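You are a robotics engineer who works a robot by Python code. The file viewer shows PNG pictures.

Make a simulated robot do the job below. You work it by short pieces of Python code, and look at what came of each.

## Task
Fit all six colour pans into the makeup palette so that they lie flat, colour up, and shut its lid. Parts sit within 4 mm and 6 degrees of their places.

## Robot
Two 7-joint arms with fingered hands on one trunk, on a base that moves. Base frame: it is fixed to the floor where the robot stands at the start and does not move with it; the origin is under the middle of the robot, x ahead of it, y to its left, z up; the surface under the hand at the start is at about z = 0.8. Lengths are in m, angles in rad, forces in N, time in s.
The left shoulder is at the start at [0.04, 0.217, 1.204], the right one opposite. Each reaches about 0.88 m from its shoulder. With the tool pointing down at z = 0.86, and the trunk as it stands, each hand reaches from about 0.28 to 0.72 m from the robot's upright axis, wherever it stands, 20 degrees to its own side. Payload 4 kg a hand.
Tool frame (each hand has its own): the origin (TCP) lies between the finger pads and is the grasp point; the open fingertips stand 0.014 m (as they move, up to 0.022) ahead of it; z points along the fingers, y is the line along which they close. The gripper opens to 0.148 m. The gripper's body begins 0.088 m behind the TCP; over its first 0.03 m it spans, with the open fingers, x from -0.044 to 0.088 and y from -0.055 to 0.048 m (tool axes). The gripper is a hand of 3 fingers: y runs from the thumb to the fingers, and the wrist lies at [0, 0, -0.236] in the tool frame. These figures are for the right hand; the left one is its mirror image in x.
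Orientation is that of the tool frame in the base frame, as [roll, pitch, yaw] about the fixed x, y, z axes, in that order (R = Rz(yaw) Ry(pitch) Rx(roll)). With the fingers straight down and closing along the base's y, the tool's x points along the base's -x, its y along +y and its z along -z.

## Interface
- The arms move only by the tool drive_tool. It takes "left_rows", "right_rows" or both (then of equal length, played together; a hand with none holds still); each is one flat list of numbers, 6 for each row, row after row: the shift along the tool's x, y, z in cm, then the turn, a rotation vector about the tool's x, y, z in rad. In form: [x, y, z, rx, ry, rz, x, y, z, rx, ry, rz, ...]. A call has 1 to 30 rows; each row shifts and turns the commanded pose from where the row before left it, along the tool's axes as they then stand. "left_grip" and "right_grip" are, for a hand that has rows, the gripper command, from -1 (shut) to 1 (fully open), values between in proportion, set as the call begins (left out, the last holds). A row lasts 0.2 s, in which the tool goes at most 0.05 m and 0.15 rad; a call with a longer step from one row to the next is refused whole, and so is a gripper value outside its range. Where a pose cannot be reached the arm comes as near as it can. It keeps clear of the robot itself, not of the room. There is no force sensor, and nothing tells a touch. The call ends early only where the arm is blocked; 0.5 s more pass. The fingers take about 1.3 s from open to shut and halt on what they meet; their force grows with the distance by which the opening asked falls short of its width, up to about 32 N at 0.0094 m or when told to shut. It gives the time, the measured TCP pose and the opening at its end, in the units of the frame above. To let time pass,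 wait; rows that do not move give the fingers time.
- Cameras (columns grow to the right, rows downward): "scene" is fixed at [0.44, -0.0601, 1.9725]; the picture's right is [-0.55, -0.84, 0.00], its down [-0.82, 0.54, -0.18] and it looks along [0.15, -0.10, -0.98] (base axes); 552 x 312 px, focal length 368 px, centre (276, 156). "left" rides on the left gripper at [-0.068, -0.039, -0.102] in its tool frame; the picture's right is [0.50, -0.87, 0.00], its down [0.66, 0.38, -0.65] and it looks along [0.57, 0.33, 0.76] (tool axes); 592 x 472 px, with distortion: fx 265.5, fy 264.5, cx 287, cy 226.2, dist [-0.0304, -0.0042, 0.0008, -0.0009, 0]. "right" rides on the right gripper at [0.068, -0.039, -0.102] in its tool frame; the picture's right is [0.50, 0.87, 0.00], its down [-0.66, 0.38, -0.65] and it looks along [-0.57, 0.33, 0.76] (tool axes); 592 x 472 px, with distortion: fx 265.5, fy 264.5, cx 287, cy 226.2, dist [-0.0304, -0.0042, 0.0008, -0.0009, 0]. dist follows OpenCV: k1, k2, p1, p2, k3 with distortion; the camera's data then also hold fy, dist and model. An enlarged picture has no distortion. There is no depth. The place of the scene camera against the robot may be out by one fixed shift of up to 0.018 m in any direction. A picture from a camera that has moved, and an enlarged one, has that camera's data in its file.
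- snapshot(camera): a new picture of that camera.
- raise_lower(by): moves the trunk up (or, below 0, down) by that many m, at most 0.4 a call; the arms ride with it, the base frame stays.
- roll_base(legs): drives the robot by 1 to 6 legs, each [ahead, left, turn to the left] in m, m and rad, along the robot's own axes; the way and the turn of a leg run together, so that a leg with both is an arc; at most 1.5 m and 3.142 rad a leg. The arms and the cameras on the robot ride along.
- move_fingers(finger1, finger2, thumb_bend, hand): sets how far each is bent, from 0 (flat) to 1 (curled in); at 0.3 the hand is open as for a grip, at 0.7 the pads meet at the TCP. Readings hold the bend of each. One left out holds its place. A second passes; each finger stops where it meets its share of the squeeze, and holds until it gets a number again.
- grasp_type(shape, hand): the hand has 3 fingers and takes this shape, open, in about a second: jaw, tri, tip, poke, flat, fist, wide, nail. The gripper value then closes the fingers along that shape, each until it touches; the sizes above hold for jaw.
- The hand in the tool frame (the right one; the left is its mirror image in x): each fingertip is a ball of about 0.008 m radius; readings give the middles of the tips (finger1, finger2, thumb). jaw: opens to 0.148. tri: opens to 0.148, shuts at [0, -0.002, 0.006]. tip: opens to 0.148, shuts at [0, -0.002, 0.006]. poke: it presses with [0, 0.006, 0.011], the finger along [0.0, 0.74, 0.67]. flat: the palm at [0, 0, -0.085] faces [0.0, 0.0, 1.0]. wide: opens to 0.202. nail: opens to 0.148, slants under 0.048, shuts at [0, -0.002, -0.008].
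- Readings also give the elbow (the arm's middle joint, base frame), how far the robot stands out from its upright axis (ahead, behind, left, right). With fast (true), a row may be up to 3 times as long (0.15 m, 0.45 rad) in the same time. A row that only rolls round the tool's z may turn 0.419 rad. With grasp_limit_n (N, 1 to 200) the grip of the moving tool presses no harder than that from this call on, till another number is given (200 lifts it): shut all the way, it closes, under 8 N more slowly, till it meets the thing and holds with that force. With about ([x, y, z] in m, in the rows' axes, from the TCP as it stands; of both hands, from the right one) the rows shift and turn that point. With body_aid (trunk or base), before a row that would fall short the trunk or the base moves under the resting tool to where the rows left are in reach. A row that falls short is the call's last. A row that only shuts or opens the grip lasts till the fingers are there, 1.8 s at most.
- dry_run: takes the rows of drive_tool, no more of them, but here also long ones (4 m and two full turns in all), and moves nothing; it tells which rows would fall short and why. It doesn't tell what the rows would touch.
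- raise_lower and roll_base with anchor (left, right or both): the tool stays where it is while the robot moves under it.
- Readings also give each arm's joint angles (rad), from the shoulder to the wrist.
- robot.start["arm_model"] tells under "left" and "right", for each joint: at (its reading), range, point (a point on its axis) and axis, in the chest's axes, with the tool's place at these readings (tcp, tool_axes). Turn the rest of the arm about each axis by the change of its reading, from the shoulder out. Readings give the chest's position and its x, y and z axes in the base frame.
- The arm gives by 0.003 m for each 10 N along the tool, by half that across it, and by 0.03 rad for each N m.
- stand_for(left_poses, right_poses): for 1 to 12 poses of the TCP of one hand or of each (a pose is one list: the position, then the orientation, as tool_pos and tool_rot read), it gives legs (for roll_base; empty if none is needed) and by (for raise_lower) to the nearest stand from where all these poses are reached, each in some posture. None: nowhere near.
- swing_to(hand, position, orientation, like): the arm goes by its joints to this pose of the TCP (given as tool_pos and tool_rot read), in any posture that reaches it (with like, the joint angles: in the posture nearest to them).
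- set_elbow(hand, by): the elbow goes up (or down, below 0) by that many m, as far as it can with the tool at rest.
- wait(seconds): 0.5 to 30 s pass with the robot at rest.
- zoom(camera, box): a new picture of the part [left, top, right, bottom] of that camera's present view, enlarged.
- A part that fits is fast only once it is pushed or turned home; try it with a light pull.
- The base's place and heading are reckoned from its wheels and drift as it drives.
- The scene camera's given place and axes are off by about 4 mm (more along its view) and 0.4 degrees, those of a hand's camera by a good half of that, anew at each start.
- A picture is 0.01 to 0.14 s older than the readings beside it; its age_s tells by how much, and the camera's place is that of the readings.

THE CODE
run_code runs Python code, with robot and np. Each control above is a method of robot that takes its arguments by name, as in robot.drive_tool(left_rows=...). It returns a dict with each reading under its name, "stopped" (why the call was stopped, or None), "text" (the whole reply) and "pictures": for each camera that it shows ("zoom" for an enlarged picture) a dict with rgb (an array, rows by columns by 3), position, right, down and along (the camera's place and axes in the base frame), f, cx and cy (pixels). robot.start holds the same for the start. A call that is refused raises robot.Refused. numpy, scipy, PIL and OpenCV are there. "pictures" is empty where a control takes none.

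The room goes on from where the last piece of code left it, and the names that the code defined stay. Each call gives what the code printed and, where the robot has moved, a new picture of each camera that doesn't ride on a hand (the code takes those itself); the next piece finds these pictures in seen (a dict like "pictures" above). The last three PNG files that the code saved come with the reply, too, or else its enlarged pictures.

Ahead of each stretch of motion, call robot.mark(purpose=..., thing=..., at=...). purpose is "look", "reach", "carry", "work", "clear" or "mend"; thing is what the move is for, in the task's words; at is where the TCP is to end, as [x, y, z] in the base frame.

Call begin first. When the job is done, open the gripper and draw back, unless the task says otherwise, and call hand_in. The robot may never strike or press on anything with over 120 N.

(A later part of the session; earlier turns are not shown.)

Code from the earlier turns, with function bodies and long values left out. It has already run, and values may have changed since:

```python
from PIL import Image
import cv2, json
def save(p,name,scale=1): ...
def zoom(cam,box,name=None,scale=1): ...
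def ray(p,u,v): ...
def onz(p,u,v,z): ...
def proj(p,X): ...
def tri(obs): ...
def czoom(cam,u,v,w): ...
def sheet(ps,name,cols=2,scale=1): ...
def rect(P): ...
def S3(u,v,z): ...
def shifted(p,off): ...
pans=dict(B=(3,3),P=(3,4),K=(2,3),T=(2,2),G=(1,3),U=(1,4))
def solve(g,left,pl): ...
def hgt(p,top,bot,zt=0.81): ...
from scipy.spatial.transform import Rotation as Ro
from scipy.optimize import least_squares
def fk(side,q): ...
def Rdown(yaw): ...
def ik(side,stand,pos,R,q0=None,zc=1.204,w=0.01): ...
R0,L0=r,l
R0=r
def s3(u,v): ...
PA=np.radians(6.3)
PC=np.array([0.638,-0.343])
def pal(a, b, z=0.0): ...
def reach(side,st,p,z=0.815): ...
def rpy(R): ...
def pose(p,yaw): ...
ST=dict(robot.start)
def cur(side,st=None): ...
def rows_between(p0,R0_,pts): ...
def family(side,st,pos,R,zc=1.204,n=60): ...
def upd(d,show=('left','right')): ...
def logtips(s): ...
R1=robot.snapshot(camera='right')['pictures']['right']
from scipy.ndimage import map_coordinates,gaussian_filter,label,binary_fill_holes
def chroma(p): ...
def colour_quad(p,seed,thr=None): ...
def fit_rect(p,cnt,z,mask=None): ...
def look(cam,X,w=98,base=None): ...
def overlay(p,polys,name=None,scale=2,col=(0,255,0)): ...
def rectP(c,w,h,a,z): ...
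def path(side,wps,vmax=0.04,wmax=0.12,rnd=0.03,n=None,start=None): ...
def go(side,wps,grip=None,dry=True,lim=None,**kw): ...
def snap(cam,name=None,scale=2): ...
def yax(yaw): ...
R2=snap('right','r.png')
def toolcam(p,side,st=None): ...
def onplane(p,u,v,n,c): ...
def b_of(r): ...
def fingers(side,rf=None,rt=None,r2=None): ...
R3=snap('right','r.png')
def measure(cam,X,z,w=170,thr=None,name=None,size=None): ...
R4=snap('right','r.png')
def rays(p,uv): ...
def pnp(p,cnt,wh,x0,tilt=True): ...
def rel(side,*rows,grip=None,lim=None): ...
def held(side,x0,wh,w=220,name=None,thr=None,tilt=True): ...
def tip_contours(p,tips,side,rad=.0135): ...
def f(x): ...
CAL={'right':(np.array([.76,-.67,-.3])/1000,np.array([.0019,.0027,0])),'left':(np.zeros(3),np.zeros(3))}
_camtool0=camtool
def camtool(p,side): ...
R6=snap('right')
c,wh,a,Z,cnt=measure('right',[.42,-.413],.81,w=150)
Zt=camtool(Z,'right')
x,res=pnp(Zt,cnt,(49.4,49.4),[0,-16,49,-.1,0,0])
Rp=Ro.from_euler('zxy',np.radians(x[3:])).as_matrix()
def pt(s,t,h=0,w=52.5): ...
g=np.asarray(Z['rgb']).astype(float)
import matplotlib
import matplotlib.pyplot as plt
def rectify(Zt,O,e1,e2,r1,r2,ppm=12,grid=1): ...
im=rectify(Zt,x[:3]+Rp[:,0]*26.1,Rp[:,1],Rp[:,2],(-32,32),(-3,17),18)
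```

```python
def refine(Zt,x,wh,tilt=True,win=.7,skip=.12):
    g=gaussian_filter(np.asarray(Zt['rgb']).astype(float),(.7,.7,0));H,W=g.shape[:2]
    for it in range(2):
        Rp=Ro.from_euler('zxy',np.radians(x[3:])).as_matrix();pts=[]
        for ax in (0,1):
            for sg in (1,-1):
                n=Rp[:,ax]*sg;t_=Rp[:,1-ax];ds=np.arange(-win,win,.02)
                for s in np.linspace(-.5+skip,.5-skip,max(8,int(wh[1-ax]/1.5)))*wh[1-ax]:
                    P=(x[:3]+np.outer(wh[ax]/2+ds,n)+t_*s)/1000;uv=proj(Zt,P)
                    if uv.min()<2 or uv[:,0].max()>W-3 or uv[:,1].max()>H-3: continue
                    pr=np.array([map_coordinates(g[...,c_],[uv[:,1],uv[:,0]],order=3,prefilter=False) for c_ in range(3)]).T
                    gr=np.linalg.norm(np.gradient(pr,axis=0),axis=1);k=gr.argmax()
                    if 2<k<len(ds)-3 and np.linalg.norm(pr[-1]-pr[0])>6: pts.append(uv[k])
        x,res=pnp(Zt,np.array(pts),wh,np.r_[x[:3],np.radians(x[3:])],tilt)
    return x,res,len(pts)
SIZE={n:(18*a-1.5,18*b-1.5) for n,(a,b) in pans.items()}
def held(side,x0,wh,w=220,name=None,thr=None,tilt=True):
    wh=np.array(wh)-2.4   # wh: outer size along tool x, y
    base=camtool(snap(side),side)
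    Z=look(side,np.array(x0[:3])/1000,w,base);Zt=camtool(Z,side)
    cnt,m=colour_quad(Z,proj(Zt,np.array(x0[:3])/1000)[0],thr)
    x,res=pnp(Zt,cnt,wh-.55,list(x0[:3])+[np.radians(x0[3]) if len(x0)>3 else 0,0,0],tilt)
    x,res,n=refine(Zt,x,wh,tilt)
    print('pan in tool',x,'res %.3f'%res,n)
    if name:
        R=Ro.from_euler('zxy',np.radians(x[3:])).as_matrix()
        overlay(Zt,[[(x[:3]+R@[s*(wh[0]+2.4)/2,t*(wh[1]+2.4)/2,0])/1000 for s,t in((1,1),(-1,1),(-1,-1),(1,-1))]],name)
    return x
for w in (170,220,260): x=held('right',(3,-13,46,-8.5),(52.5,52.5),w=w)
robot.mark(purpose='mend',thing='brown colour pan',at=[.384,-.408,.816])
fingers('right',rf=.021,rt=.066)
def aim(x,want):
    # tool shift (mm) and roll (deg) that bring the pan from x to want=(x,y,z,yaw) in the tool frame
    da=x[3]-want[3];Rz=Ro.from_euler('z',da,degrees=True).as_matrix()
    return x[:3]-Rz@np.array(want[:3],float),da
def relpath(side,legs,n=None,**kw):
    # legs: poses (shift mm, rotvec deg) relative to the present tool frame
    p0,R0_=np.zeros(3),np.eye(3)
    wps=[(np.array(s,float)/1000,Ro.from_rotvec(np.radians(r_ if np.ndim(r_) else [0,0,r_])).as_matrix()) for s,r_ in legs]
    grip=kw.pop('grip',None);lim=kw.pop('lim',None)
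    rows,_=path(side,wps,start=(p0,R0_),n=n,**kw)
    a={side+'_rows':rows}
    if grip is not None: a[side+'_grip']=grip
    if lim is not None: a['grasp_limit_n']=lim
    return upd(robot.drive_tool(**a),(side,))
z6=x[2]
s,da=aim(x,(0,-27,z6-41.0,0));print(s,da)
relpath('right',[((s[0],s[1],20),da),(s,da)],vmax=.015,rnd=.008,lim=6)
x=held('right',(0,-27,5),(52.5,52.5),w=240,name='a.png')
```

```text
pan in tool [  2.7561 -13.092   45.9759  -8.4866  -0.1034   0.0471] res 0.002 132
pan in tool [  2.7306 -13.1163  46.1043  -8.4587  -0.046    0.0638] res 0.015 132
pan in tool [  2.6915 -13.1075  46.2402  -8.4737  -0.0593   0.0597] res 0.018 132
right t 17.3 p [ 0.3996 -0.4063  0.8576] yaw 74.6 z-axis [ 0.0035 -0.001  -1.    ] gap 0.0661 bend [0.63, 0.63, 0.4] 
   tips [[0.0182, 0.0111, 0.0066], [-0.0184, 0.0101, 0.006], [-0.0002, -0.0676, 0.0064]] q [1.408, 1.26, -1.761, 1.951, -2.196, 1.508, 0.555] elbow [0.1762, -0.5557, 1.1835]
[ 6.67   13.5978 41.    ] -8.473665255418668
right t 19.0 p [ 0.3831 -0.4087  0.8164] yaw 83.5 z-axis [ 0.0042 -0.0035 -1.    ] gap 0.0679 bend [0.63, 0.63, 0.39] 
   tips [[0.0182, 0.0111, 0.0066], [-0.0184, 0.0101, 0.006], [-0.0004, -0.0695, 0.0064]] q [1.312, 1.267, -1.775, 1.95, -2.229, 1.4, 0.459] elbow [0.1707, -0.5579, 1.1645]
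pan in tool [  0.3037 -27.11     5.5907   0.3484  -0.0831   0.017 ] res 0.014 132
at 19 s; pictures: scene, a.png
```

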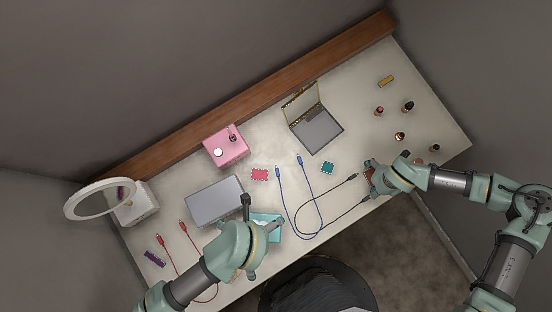

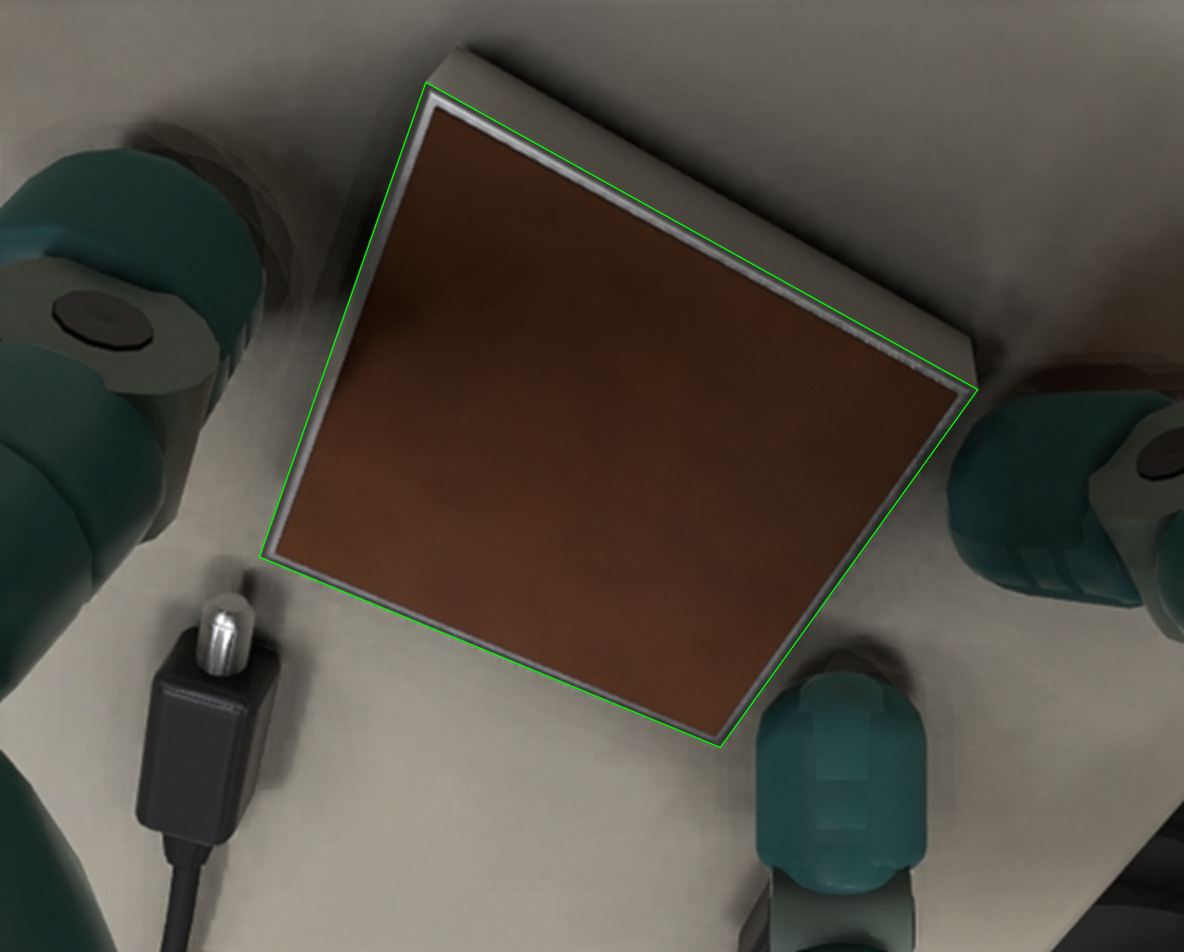

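```python
rel('right',(0,0,2),(0,0,0))
x=held('right',(0,-27,4),(52.5,52.5),w=240,name='a.png')
```

```text
right t 20.1 p [ 0.3841 -0.4084  0.8145] yaw 83.3 z-axis [ 0.0023 -0.0023 -1.    ] gap 0.0673 bend [0.64, 0.63, 0.39] 
   tips [[0.0168, 0.0102, 0.0052], [-0.019, 0.0104, 0.0048], [-0.0004, -0.0695, 0.0064]] q [1.311, 1.265, -1.775, 1.944, -2.227, 1.398, 0.457] elbow [0.1723, -0.5561, 1.1643]
pan in tool [ -0.4429 -26.8318   4.9675   0.2622  -0.0135   0.0165] res 0.003 132
at 20 s; pictures: scene, a.png
```

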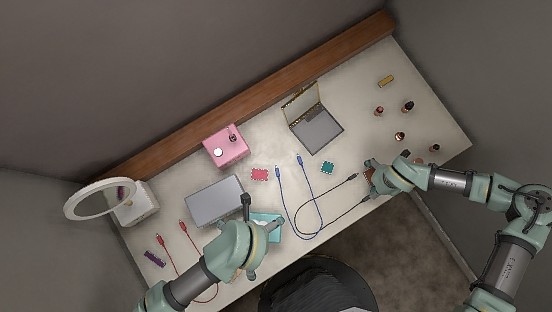

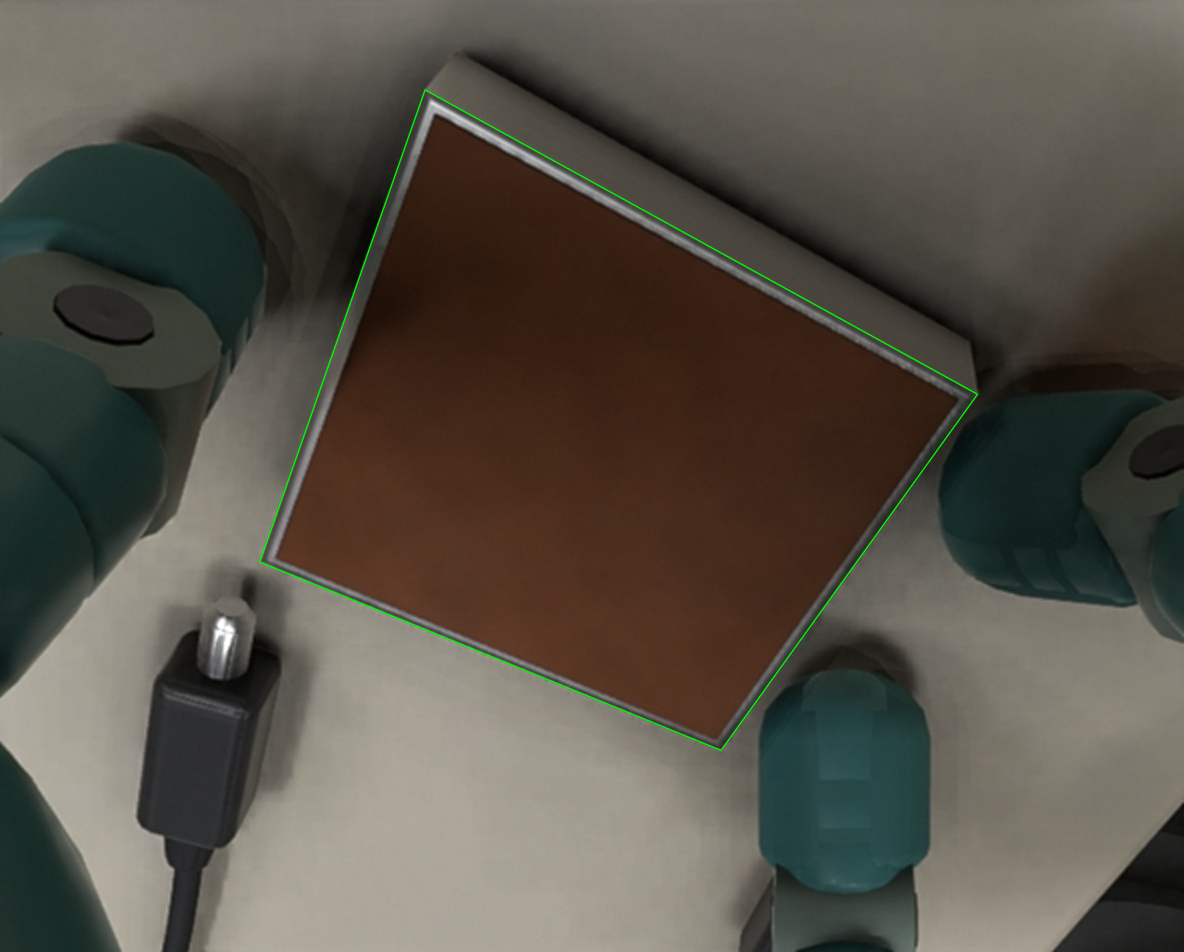

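```python
rel('right',(0,0,-2.2),(0,0,0))
x=held('right',(0,-27,5),(52.5,52.5),w=240)
fingers('right',rt=.056)
x=held('right',(0,-25,5),(52.5,52.5),w=240,name='a.png')
```

```text
right t 21.0 p [ 0.3835 -0.4087  0.8148] yaw 83.5 z-axis [ 0.0027  0.0007 -1.    ] gap 0.0669 bend [0.64, 0.63, 0.39] 
   tips [[0.0181, 0.0087, 0.005], [-0.0178, 0.0114, 0.0062], [-0.0004, -0.0695, 0.0064]] q [1.312, 1.265, -1.773, 1.95, -2.229, 1.401, 0.459] elbow [0.1723, -0.5561, 1.1643]
pan in tool [  0.8342 -26.4121   6.4209   0.3199  -0.1164   0.049 ] res 0.004 132
right t 22.5 p [ 0.3834 -0.4089  0.8147] yaw 83.5 z-axis [ 0.0025 -0.0013 -1.    ] gap 0.0541 bend [0.63, 0.63, 0.45] 
   tips [[0.0184, 0.0098, 0.0055], [-0.0178, 0.0114, 0.0062], [-0.0002, -0.0563, 0.0058]] q [1.312, 1.265, -1.773, 1.95, -2.229, 1.401, 0.459] elbow [0.1723, -0.5561, 1.1643]
pan in tool [  0.9022 -21.334    5.7727  -0.9253   1.1556   0.0033] res 0.002 131
at 22 s; pictures: scene, a.png
```

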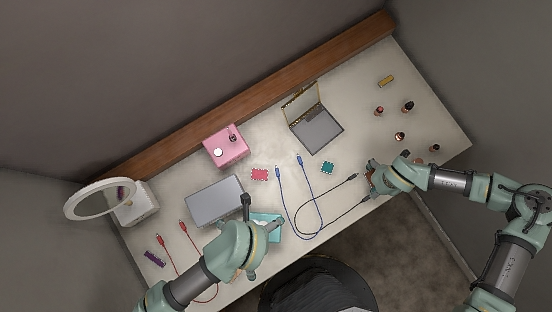

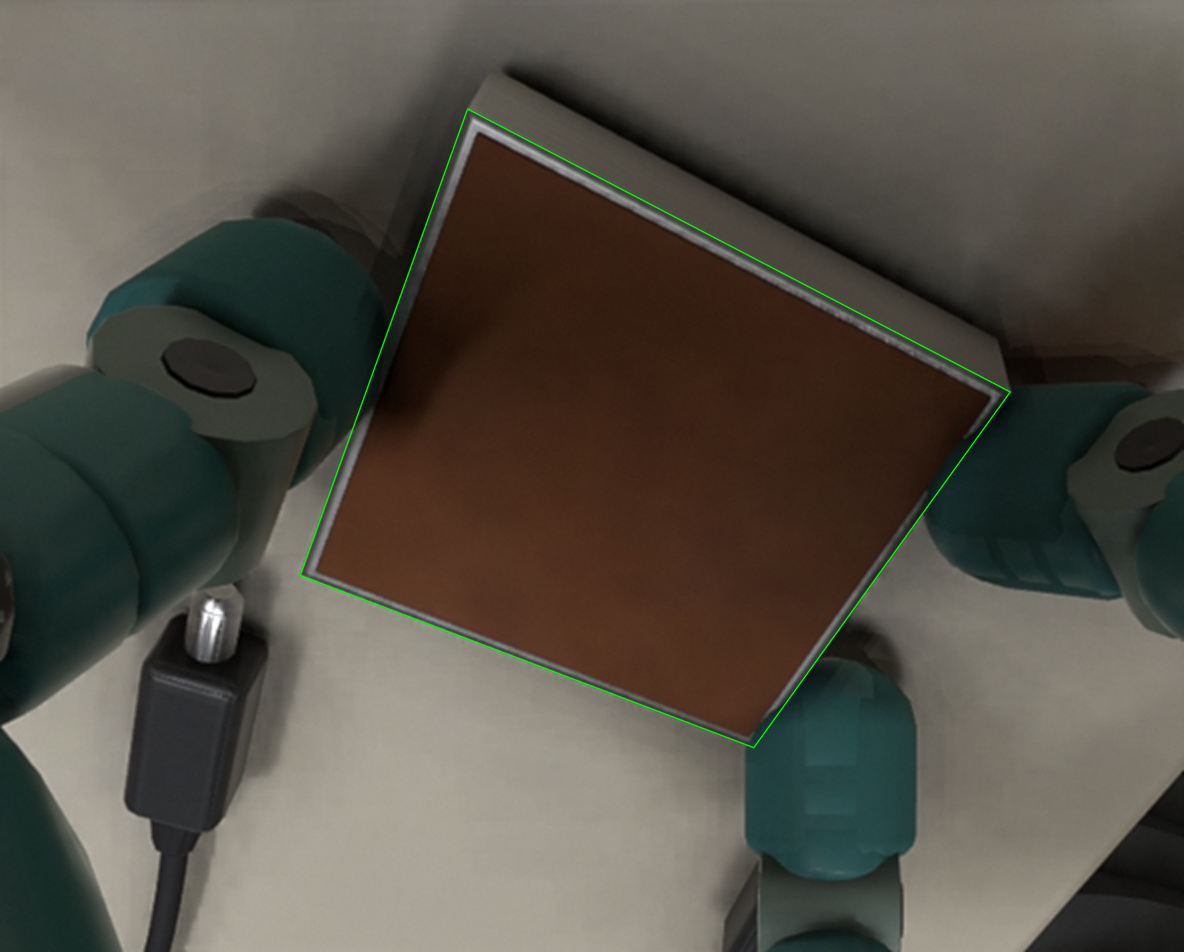

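```python
fingers('right',rt=.0528)
x=held('right',(0,-21,5),(52.5,52.5),w=240)
robot.mark(purpose='carry',thing='brown colour pan',at=[.383,-.409,.84])
rel('right',(0,0,-5),(0,0,-8),(0,0,-10))
x=held('right',(0,-21,6),(52.5,52.5),w=240,name='a.png')
```

```text
right t 23.4 p [ 0.3834 -0.4086  0.8148] yaw 83.5 z-axis [ 0.0017  0.0008 -1.    ] gap 0.0539 bend [0.63, 0.62, 0.45] 
   tips [[0.0183, 0.0112, 0.0058], [-0.0178, 0.0114, 0.0062], [0.0001, -0.0547, 0.0062]] q [1.312, 1.265, -1.773, 1.95, -2.229, 1.401, 0.459] elbow [0.1723, -0.5561, 1.1643]
pan in tool [  0.6138 -20.4823   5.8546   0.0736   1.0948   0.112 ] res 0.003 130
right t 24.5 p [ 0.385  -0.4083  0.838 ] yaw 83.5 z-axis [ 0.0027  0.0007 -1.    ] gap 0.0539 bend [0.63, 0.62, 0.45] 
   tips [[0.0183, 0.0112, 0.0058], [-0.0185, 0.0108, 0.007], [0.0001, -0.0547, 0.0062]] q [1.358, 1.288, -1.758, 1.981, -2.22, 1.466, 0.429] elbow [0.1669, -0.5573, 1.1726]
pan in tool [  0.6593 -20.5139   5.993   -0.0544   1.3235   0.5153] res 0.018 132
at 25 s; pictures: scene, a.png
```

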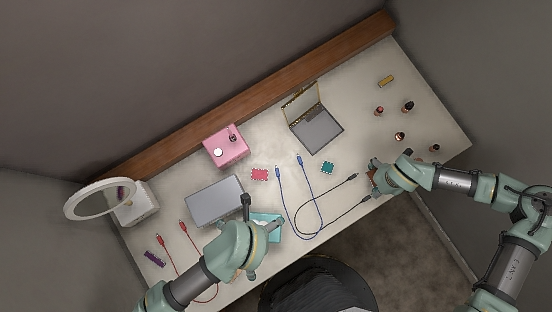

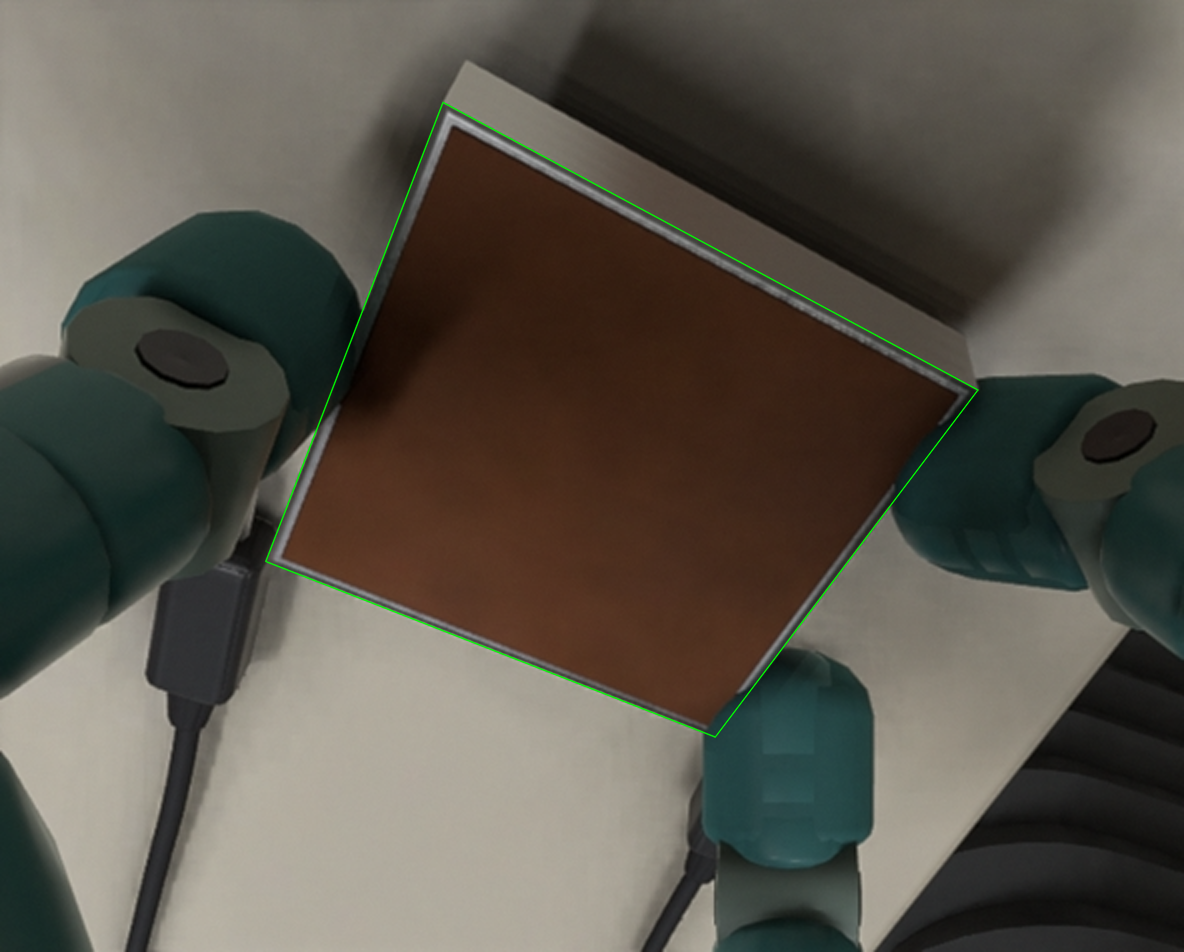

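```python
robot.mark(purpose='carry',thing='brown colour pan',at=[.612,-.29,.86])
go('right',[([.40,-.40,.87],Rdown(np.radians(75))),([.612,-.29,.86],Rdown(PA))],vmax=.035,wmax=.13)
x=held('right',(0,-21,6),(52.5,52.5),w=240)
R7=snap('right','r.png')
print(ST['stands out'],ST['chest position'])
```

```text
right t 27.5 p [ 0.6105 -0.2897  0.8616] yaw 6.1 z-axis [ 0.0049  0.0011 -1.    ] gap 0.0539 bend [0.63, 0.63, 0.45] 
   tips [[0.0183, 0.0112, 0.0058], [-0.0185, 0.0108, 0.007], [0.0001, -0.0547, 0.0062]] q [1.403, 0.607, -1.583, 1.126, -2.166, 1.684, 1.48] elbow [0.3489, -0.3988, 1.1476]
pan in tool [  0.6957 -20.5597   6.0253  -0.1286   1.15     0.5867] res 0.018 128
[0.667, 0.276, 0.331, 0.468] [0.0052, -0.0009, 1.1984]
at 28 s; pictures: scene, r.png
```

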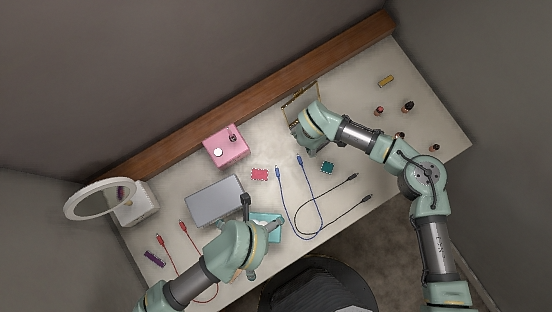

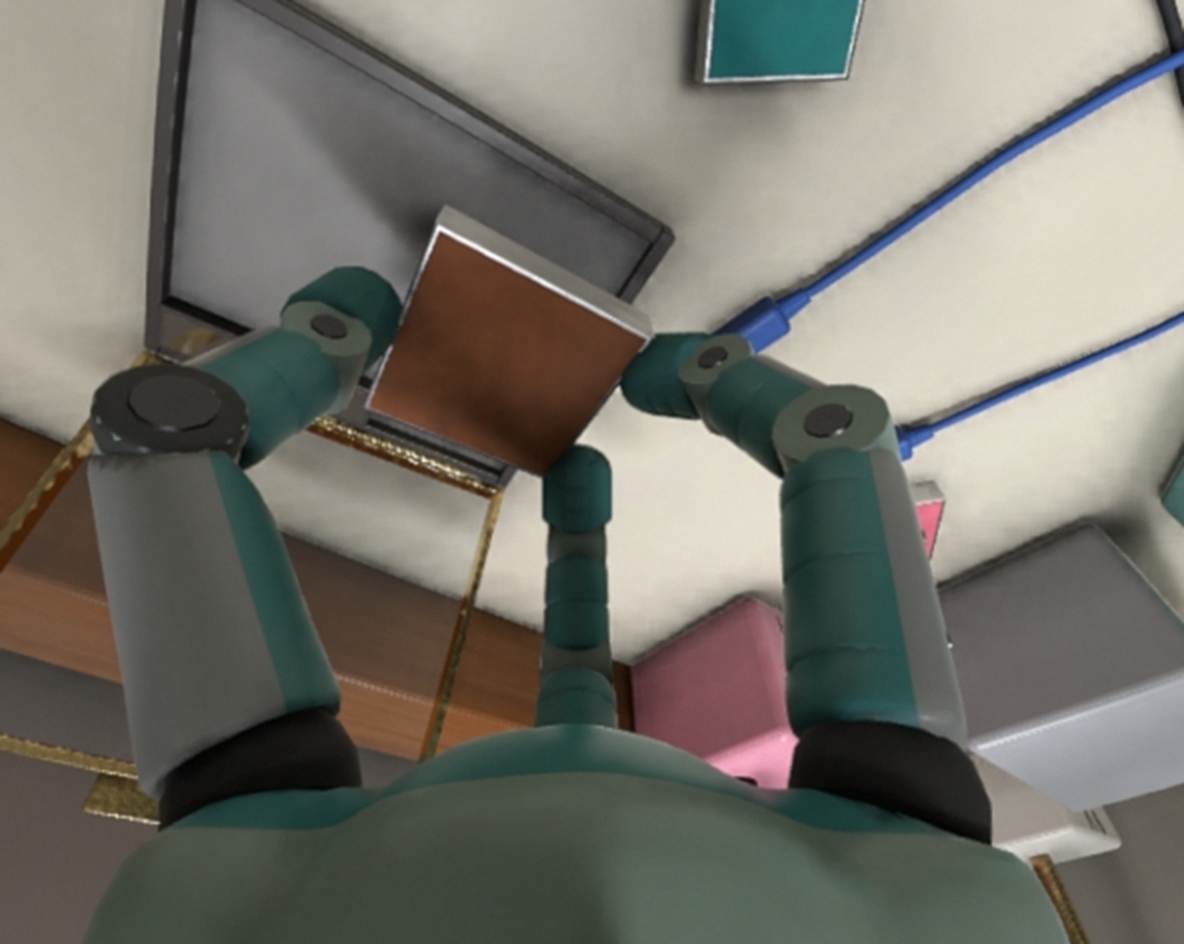

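```python
print('edge',onz(R3,1035/2,2/2,.8),onz(R3,700/2,555/2,.8),onz(R0,600/2,178/2,.8),onz(L0,900/2,198/2,.8))
for P_,pts in ((R3,[(635,670),(640,720),(985,520),(1140,800)]),(R4,[(632,720)]),(R1,[(870,30),(950,60),(1060,30),(1184,62)])):
    for u,v in pts:
        o,d=ray(P_,u/2,v/2);n=np.array([-d[1],d[0]]);n/=np.linalg.norm(n);k=n@o[:2]
        if k<0:n,k=-n,-k
        t=-(o[:2]@d[:2])/(d[:2]@d[:2])
        print('normal %.0f deg, support %.3f at z %.2f'%(np.degrees(np.arctan2(n[1],n[0])),k,(o+t*d)[2]))
for P_,pts in ((R0,[(880,200),(1000,270),(1100,350)]),(L0,[(598,400),(602,550),(860,370),(1040,640)])):
    for u,v in pts:
        o,d=ray(P_,u/2,v/2);n=np.array([-d[1],d[0]]);n/=np.linalg.norm(n);k=n@o[:2]
        if k<0:n,k=-n,-k
        t=-(o[:2]@d[:2])/(d[:2]@d[:2])
        print('normal %.0f deg, support %.3f at z %.2f'%(np.degrees(np.arctan2(n[1],n[0])),k,(o+t*d)[2]))
save(zoom('scene',[220,200,440,312]),'a.png',2)
```

```text
edge [ 0.3263 -0.5119  0.8   ] [ 0.3242 -0.322   0.8   ] [ 0.3177 -0.3035  0.8   ] [ 0.3284 -0.1756  0.8   ]
normal 21 deg, support 0.220 at z 0.64
normal 21 deg, support 0.220 at z 0.70
normal -119 deg, support 0.215 at z 0.57
normal -122 deg, support 0.188 at z 0.84
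normal 21 deg, support 0.221 at z 0.67
normal 11 deg, support 0.217 at z -0.12
normal 8 deg, support 0.241 at z 0.18
normal 13 deg, support 0.198 at z 0.33
normal 11 deg, support 0.210 at z 0.51
normal 4 deg, support 0.218 at z 0.58
normal 5 deg, support 0.212 at z 0.79
normal 4 deg, support 0.218 at z 0.91
normal 64 deg, support 0.193 at z 0.49
normal 64 deg, support 0.199 at z 0.79
normal -75 deg, support 0.174 at z 0.62
normal -76 deg, support 0.163 at z 0.98
at 28 s; pictures: a.png
```

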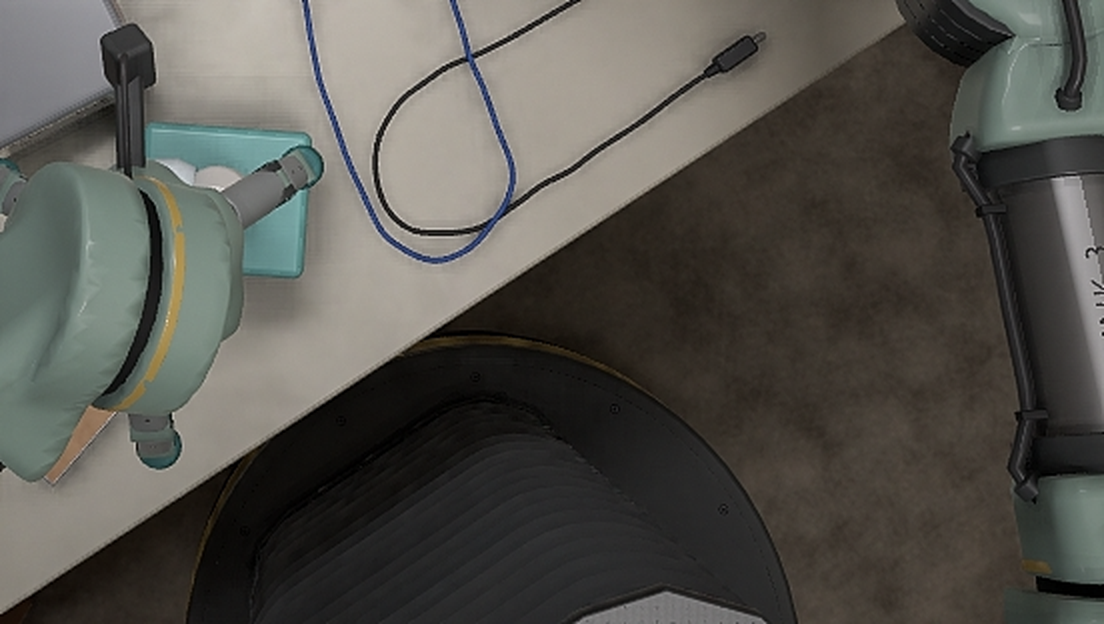

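```python
d=upd(robot.roll_base(legs=[[.065,-.19,0]],anchor='both'))
print(ST['robot x, y, heading'],ST['stands out'],ST['chest position'])
x=held('right',(0,-21,6),(52.5,52.5),w=240)
R8=snap('right','r.png')
```

```text
left t 32.2 p [0.4518 0.0011 1.072 ] yaw -0.3 z-axis [-0.003  -0.0006 -1.    ] gap 0.1479 bend [0.3, 0.3, 0.3] 
   tips [[-0.0705, 0.0406, 0.0057], [0.0716, 0.0412, 0.0058], [0.0003, -0.0821, 0.0059]] q [1.784, 0.801, -1.433, 2.175, -2.021, 2.135, -0.902] elbow [0.3728, 0.2664, 1.2595]
right t 32.2 p [ 0.6086 -0.2927  0.8599] yaw 5.9 z-axis [ 0.0083 -0.0028 -1.    ] gap 0.0539 bend [0.63, 0.63, 0.45] 
   tips [[0.0183, 0.0112, 0.0058], [-0.0184, 0.0114, 0.0062], [0.0001, -0.0547, 0.0062]] q [1.379, 0.389, -1.576, 1.456, -2.299, 1.77, 1.991] elbow [0.4449, -0.5184, 1.1328]
[0.0622, -0.1917, -0.006] [0.603, 0.276, 0.527, 0.392] [0.0678, -0.19, 1.1981]
pan in tool [  0.6707 -20.5542   6.0616  -0.1267   1.1612   0.5513] res 0.016 129
at 32 s; pictures: scene, r.png
```

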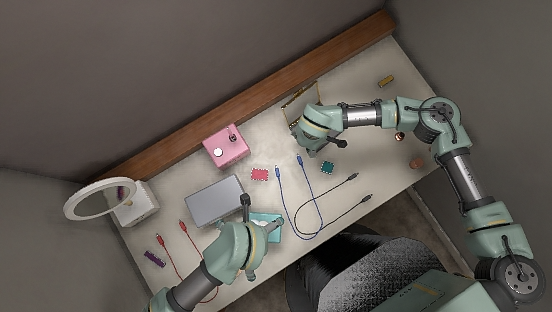

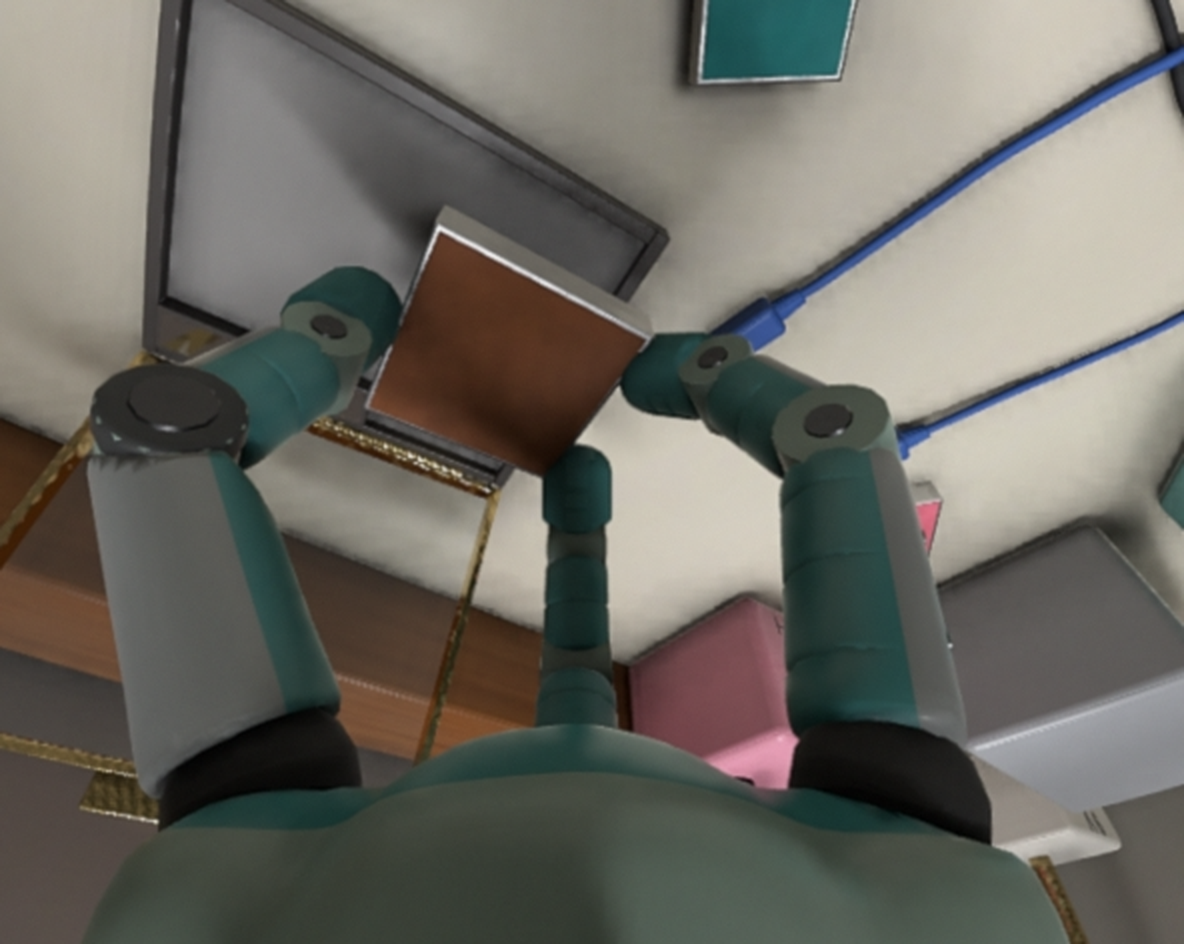

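```python
def mosaic(side,w=200,region=(60,0,420,300)):
    h=w*472/592;out=[]
    us=np.linspace(region[0]+w/2,region[2]-w/2,int(np.ceil((region[2]-region[0]-w)/(w*.8)))+1)
    vs=np.linspace(region[1]+h/2,region[3]-h/2,int(np.ceil((region[3]-region[1]-h)/(h*.8)))+1)
    for u in us:
        for v in vs: out.append(camtool(czoom(side,float(u),float(v),w),side))
    return out
def sample(Ms,P):
    # P (N,3) in mm, tool frame -> rgb, valid
    out=np.zeros((len(P),3));best=np.zeros(len(P))
    for Zt in Ms:
        if '_g' not in Zt: Zt['_g']=gaussian_filter(np.asarray(Zt['rgb']).astype(float),(.5,.5,0))
        g=Zt['_g'];H,W=g.shape[:2];uv=proj(Zt,P/1000)
        m=np.minimum(np.minimum(uv[:,0],W-1-uv[:,0]),np.minimum(uv[:,1],H-1-uv[:,1]))
        k=m>best
        if k.any():
            out[k]=np.array([map_coordinates(g[...,c_],[uv[k,1],uv[k,0]],order=1) for c_ in range(3)]).T;best[k]=m[k]
    return out,best>0
def pal_in_tool(side):
    t,R=cur(side);Rp=Ro.from_euler('z',PA).as_matrix()
    return R.T@(np.r_[PC,.807]-t)*1000,R.T@Rp
def topview(Ms,O,Rp,h=0,ar=(-66,66),br=(-75,75),ppm=8,name=None,lines=(),gain=1.6):
    a=np.arange(ar[1],ar[0],-1/ppm);b=np.arange(br[1],br[0],-1/ppm)
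    B_,A_=np.meshgrid(b,a)
    c,ok=sample(Ms,O+np.c_[A_.ravel(),B_.ravel(),np.full(A_.size,h)]@Rp.T)
    im=np.clip(c*gain,0,255).reshape(*A_.shape,3).astype('uint8')
    for (a0,b0),(a1,b1) in lines:
        n=int(max(abs(a1-a0),abs(b1-b0))*ppm/5)+2
        for s in np.linspace(0,1,n):
            i=int(round((ar[1]-a0-(a1-a0)*s)*ppm));j=int(round((br[1]-b0-(b1-b0)*s)*ppm))
            if 0<=i<im.shape[0] and 0<=j<im.shape[1]: im[i,j]=(0,255,0)
    if name: Image.fromarray(im).save(name)
    return im
def box(a0,a1,b0,b1): return [((a0,b0),(a0,b1)),((a0,b1),(a1,b1)),((a1,b1),(a1,b0)),((a1,b0),(a0,b0))]
Ms=mosaic('right');print(len(Ms))
O,Rp=pal_in_tool('right');print(O,Rp)
topview(Ms,O,Rp,name='a.png',lines=box(-55,55,-64,64)+box(-59,59,-68,68));
```

```text
6
[-23.6701 -52.8554  53.2813] [[-0.9999  0.0074 -0.008 ]
 [ 0.0074  1.     -0.0036]
 [ 0.008  -0.0037 -1.    ]]
at 32 s; pictures: a.png
```

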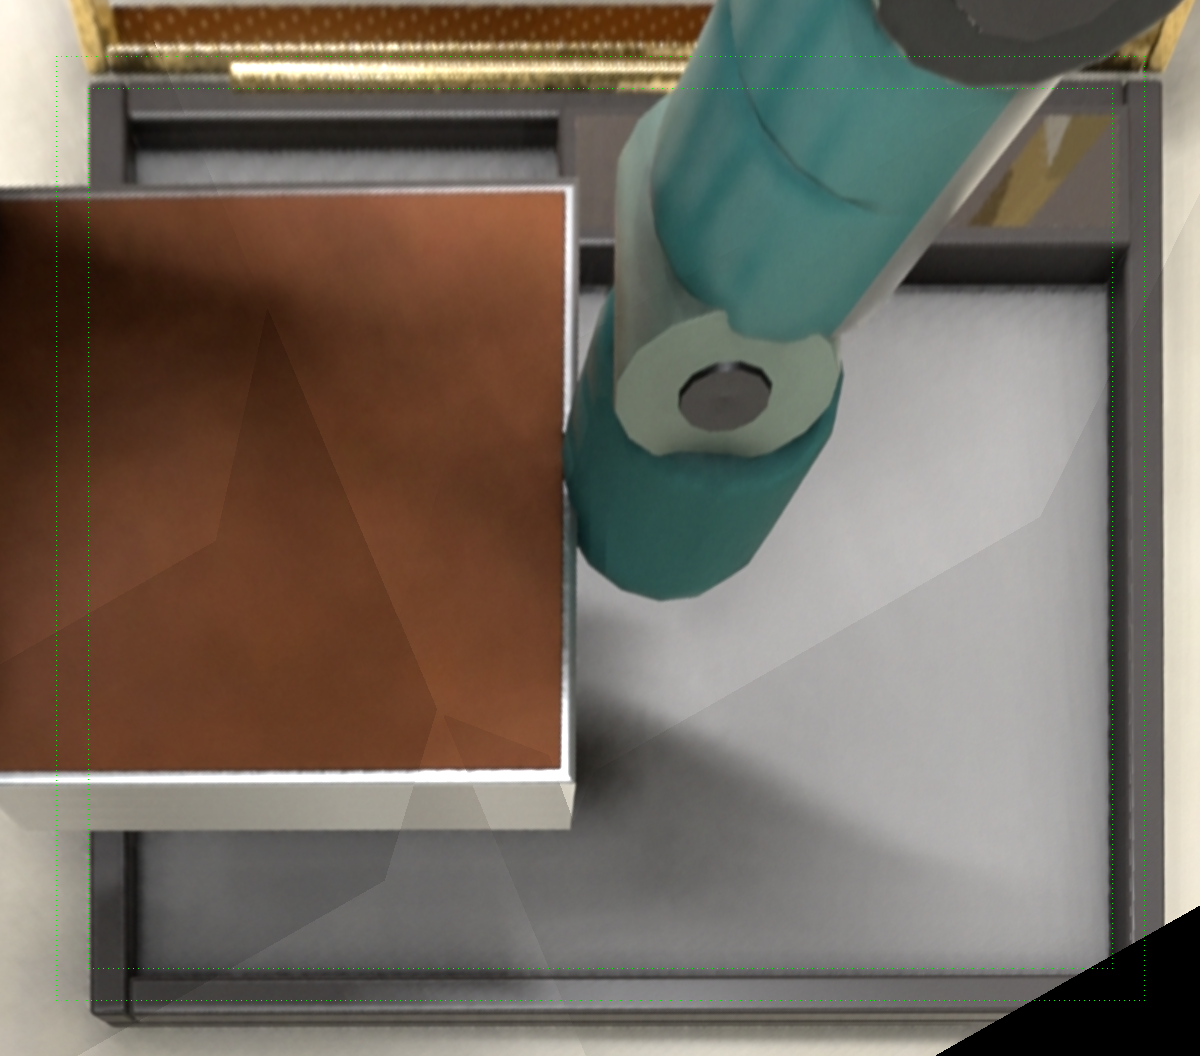

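```python
def peaks(Ms,O,Rp,axis,pos,rng_,h=0,win=7):
    ds=np.arange(pos-win,pos+win,.05);ss=np.linspace(*rng_,25)
    D,S=np.meshgrid(ds,ss)
    P=np.c_[D.ravel(),S.ravel(),np.full(D.size,h)] if axis==0 else np.c_[S.ravel(),D.ravel(),np.full(D.size,h)]
    c,ok=sample(Ms,O+P@Rp.T);L=np.log(c.mean(1)+8).reshape(D.shape).mean(0)
    g=np.gradient(gaussian_filter(L,1.5))/.05
    return [(round(float(ds[i]),2),round(float(g[i]),2)) for i in range(2,len(ds)-2) if abs(g[i])>.18 and abs(g[i])>=abs(g[i-1]) and abs(g[i])>abs(g[i+1])]
O1=O+Rp@[-.5,-3.6,-2.4]
for nm,ax,pos,rg in [('left f',1,64,(-54,-42)),('left b',1,64,(44,49)),('right f',1,-64,(-45,-30)),('right m',1,-64,(0,20)),('right blk',1,-64,(40,50)),
  ('front l',0,-56,(35,55)),('front r',0,-56,(-40,-20)),('back l',0,53,(48,58)),('back m',0,53,(15,35)),('block f',0,35,(-58,-42)),('block l',1,8,(45,50))]:
    print(nm,peaks(Ms,O1,Rp,ax,pos,rg))
print('cam',Rp.T@(Ms[0]['position']*1000-O1))
topview(Ms,O1,Rp,name='a.png',lines=box(-54.75,54.75,-63.75,63.75));
```

```text
left f [(61.6, -0.61), (62.15, -1.05), (62.75, 0.41), (63.15, -0.25), (63.8, 1.04), (67.65, -0.48), (68.1, 1.98)]
left b [(62.3, -0.64), (63.85, 0.44), (68.2, 1.02)]
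right f [(-68.15, -2.64), (-67.8, 0.43), (-64.4, 0.72), (-64.05, -0.75), (-63.7, -0.98), (-63.35, -0.48), (-62.35, -0.2), (-61.95, -0.27), (-61.15, 2.08)]
right m [(-68.0, -2.35), (-67.6, 0.29), (-64.25, 0.27), (-63.5, -0.72), (-61.85, -0.2), (-61.05, 1.83)]
right blk [(-67.9, -2.17), (-67.45, 0.26), (-63.65, 0.3)]
front l [(-61.3, -1.15), (-60.6, 0.81), (-59.85, -0.82), (-59.4, 1.09), (-58.6, -0.74), (-55.85, 0.19), (-55.4, -0.85), (-55.05, 0.19), (-54.25, 0.49)]
front r [(-62.8, -0.35), (-61.2, -0.68), (-60.75, -0.74), (-60.4, 1.27), (-59.65, -1.21), (-59.25, 0.49), (-58.9, 0.88), (-55.2, -0.99), (-54.75, 0.93), (-54.0, 0.26)]
back l [(49.95, -1.09), (52.4, -0.21), (53.85, 1.46), (54.95, -0.61), (58.7, 0.51), (59.7, -0.51)]
back m [(46.15, 0.37), (50.0, -1.01), (52.6, -0.2), (53.95, 1.42), (55.05, -0.64), (57.15, -0.28), (57.8, 0.45), (58.9, 0.86), (59.75, 0.56)]
block f [(31.9, -0.6), (32.95, -1.52), (33.65, 0.27), (38.1, 0.64)]
block l [(1.25, -0.35), (8.1, -0.25), (8.7, 0.26), (9.0, 0.22)]
cam [-93.0676  18.0336 157.1885]
at 32 s; pictures: a.png
```

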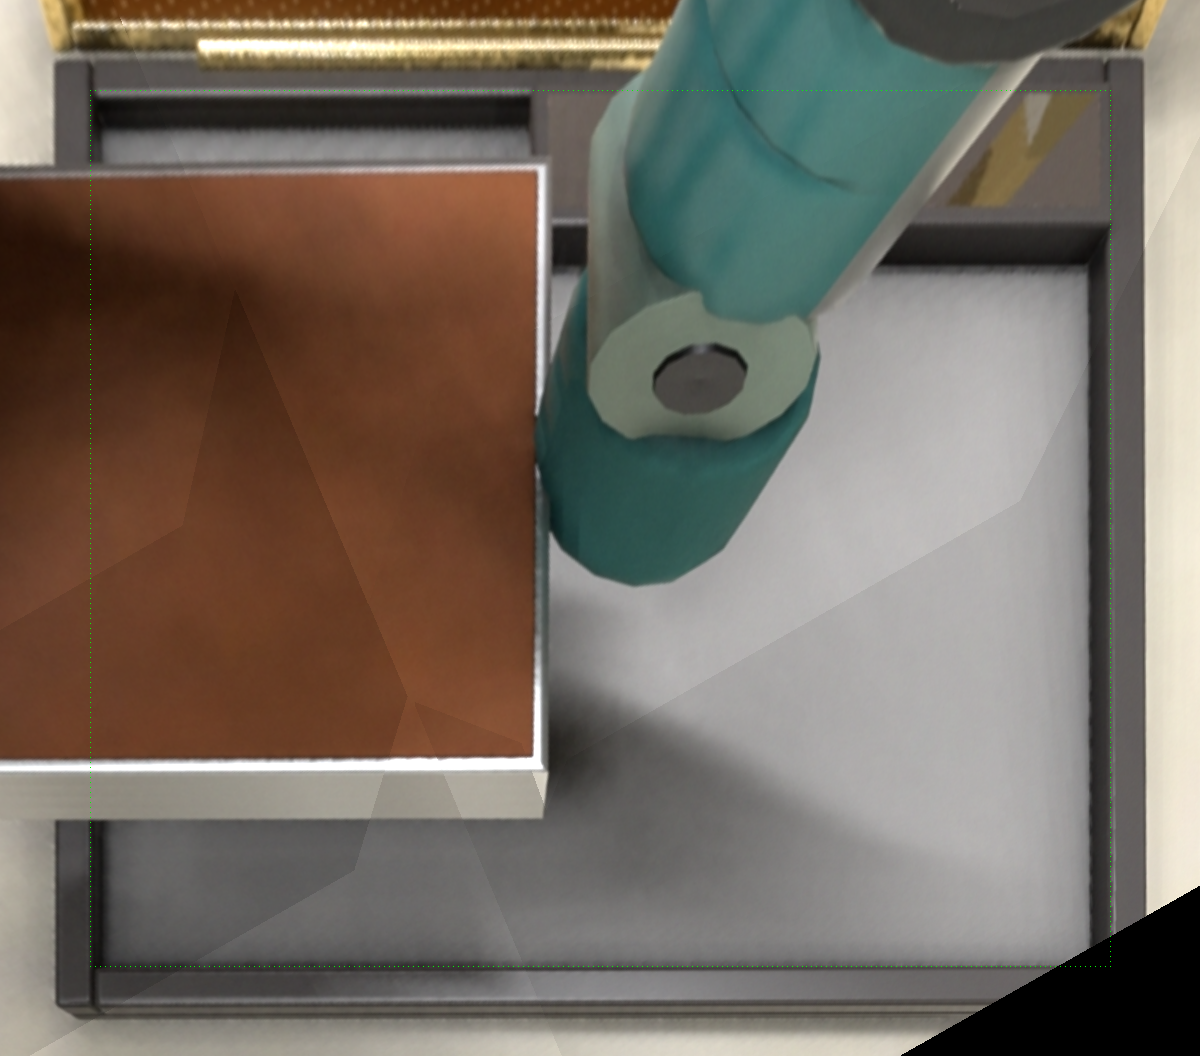

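```python
HD=-5.2
def pal_edges(cam):
    a,b=cam[:2];E=[]
    if b<67: E.append((1,68.1,0,(-56,56),+1))
    if b>-67: E.append((1,-68.05,0,(-56,56),-1))
    if b>-50: E.append((1,-63.7,HD,(-48,34),+1))
    if b<50: E.append((1,63.7,HD,(-48,52),-1))
    if a<40: E.append((0,54.7,HD,(12,61),-1))
    if a<20: E.append((0,37.1,HD,(-61,6),-1))
    if a>-58: E.append((0,-59.2,0,(-65,65),-1))
    if a>-40: E.append((0,-54.7,HD,(-61,61),+1))
    if a<-60: E.append((0,-55.2,0,(-61,61),-1))
    if b>25: E.append((1,8.7,HD,(39,53),+1))
    return E
def fit_pal(Ms,O,Rp,wins=(2.5,1.2,.6),tiltw=60,edges=None,verbose=True):
    cam=Ms[0]['position']*1000;R00=Rp.copy()
    for win in wins:
        obs=[]
        for ei,(ax,pos,h,rg,sg) in enumerate((edges or pal_edges)(Rp.T@(cam-O))):
            if pos==-55.2 and win>.7: continue
            ss=np.arange(rg[0],rg[1],2.0);ds=np.arange(-win-1,win+1,.05)+pos
            for s in ss:
                D,S=np.meshgrid(ds,s+np.array([-.6,-.3,0,.3,.6]))
                P=np.c_[D.ravel(),S.ravel(),np.full(D.size,h)] if ax==0 else np.c_[S.ravel(),D.ravel(),np.full(D.size,h)]
                c,ok=sample(Ms,O+P@Rp.T)
                if not ok.all(): continue
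                c=c.reshape(*D.shape,3).mean(0);sat=(c.max(1)-c.min(1))/(c.max(1)+10)
                if sat.max()>.27: continue
                g=sg*np.gradient(gaussian_filter(np.log(c.mean(1)+8),1.5))/.05
                g=g[20:-20];k=g.argmax()
                if g[k]<.45 or k in(0,len(g)-1): continue
                d_=ds[20:-20][k];Pk=np.array([d_,s,h]) if ax==0 else np.array([s,d_,h])
                obs.append((ei,ax,pos,h,O+Rp@Pk-cam))
        E_=np.array([o[:4] for o in obs]);Dv=np.array([o[4] for o in obs]);axs=E_[:,1].astype(int)
        def f(x,full=False):
            R=Rp@Ro.from_rotvec(x[3:]).as_matrix();o=R.T@(cam-O-Rp@x[:3]);d=Dv@R
            P=o+d*((E_[:,3]-o[2])/d[:,2])[:,None];r_=P[np.arange(len(P)),axs]-E_[:,2]
            return r_ if full else np.r_[r_,tiltw*(R00.T@R[:,2])[:2],.02*x[:3]]
        s=least_squares(f,np.zeros(6),loss='cauchy',f_scale=.15 if win<1 else .4);r_=f(s.x,True)
        O=O+Rp@s.x[:3];Rp=Rp@Ro.from_rotvec(s.x[3:]).as_matrix()
    if verbose: print('palette O',O,'edges',[(float(E_[E_[:,0]==e,2][0]),int((E_[:,0]==e).sum()),round(float(np.median(r_[E_[:,0]==e])),2)) for e in np.unique(E_[:,0])],'up',Rp[:,2])
    return O,Rp
def panT(x): return x[:3],Ro.from_euler('zxy',np.radians(x[3:])).as_matrix()
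def pan_in_pal(x,O,Rp):
    c,R=panT(x);P=Rp.T@(c-O);Q=Rp.T@R
    return P,np.degrees(np.arctan2(-Q[0,1],Q[1,1])),np.degrees(-Q[:2,2])
def place_move(x,O,Rp,a,b,htop,yaw=0,tilt=(0,0)):
    # tilt: rotation (deg) about the palette's a and b axes
    c,R=panT(x)
    Rd=Rp@Ro.from_rotvec(np.radians([tilt[0],tilt[1],0])).as_matrix()@Rdown(np.radians(yaw));cd=O+Rp@[a,b,htop]
    Rt=Rd@R.T;return cd-Rt@c,np.degrees(Ro.from_matrix(Rt).as_rotvec())
def moved(O,Rp,s,rv):
    Rt=Ro.from_rotvec(np.radians(rv)).as_matrix();return Rt.T@(O-s),Rt.T@Rp
O,Rp=fit_pal(Ms,O1,Rp)
print(pan_in_pal(x,O,Rp))
aB,bB=54.7-26.25-.9,63.7-26.25-1.2
s,rv=place_move(x,O,Rp,aB-1,bB,21,0,(3.5,0));print(s,rv)
robot.mark(purpose='carry',thing='brown colour pan',at=[.655,-.288,.822])
relpath('right',[(s,rv)],vmax=.02)
O,Rp=moved(O,Rp,s,rv)
xB=x=held('right',(0,-21,6),(52.5,52.5),w=240)
Ms=mosaic('right',region=(0,0,400,300));O,Rp=fit_pal(Ms,O,Rp);print(pan_in_pal(x,O,Rp))
snap('right','r.png');topview(Ms,O,Rp,name='a.png',lines=box(-54.7,54.7,-63.7,63.7));
```

```text
palette O [-23.0753 -56.485   55.5586] edges [(68.1, 15, 0.03), (-68.05, 51, 0.0), (-63.7, 41, 0.0), (63.7, 7, -0.03), (54.7, 25, 0.05), (37.1, 15, -0.01), (-55.2, 56, 0.0)] up [-0.008  -0.0067 -0.9999]
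(array([-23.7673,  36.5065,  49.0636]), np.float64(-0.46258366165429826), array([0.1072, 1.5427]))
[-49.9338  -0.1586  26.6785] [-5.0478 -0.0661 -0.4197]
right t 34.0 p [ 0.6577 -0.2889  0.8341] yaw 6.3 z-axis [-0.0008  0.0889 -0.996 ] gap 0.0539 bend [0.63, 0.63, 0.45] 
   tips [[0.0183, 0.0112, 0.0058], [-0.0184, 0.0114, 0.0062], [0.0001, -0.0547, 0.0062]] q [1.323, 0.312, -1.52, 1.148, -2.215, 1.653, 1.792] elbow [0.4474, -0.4941, 1.1119]
pan in tool [  0.6232 -20.5597   6.1439  -0.0501   1.0554   0.3645] res 0.014 131
palette O [ 26.7801 -58.306   23.5904] edges [(68.1, 28, -0.06), (-68.05, 26, 0.0), (-63.7, 16, 0.0), (63.7, 27, 0.04), (37.1, 25, 0.0), (-59.2, 6, -0.02)] up [-0.0108  0.084  -0.9964]
(array([26.0926, 36.0328, 20.8366]), np.float64(-0.15498145558904644), array([-0.2691, -3.7592]))
at 34 s; pictures: scene, r.png, a.png
```

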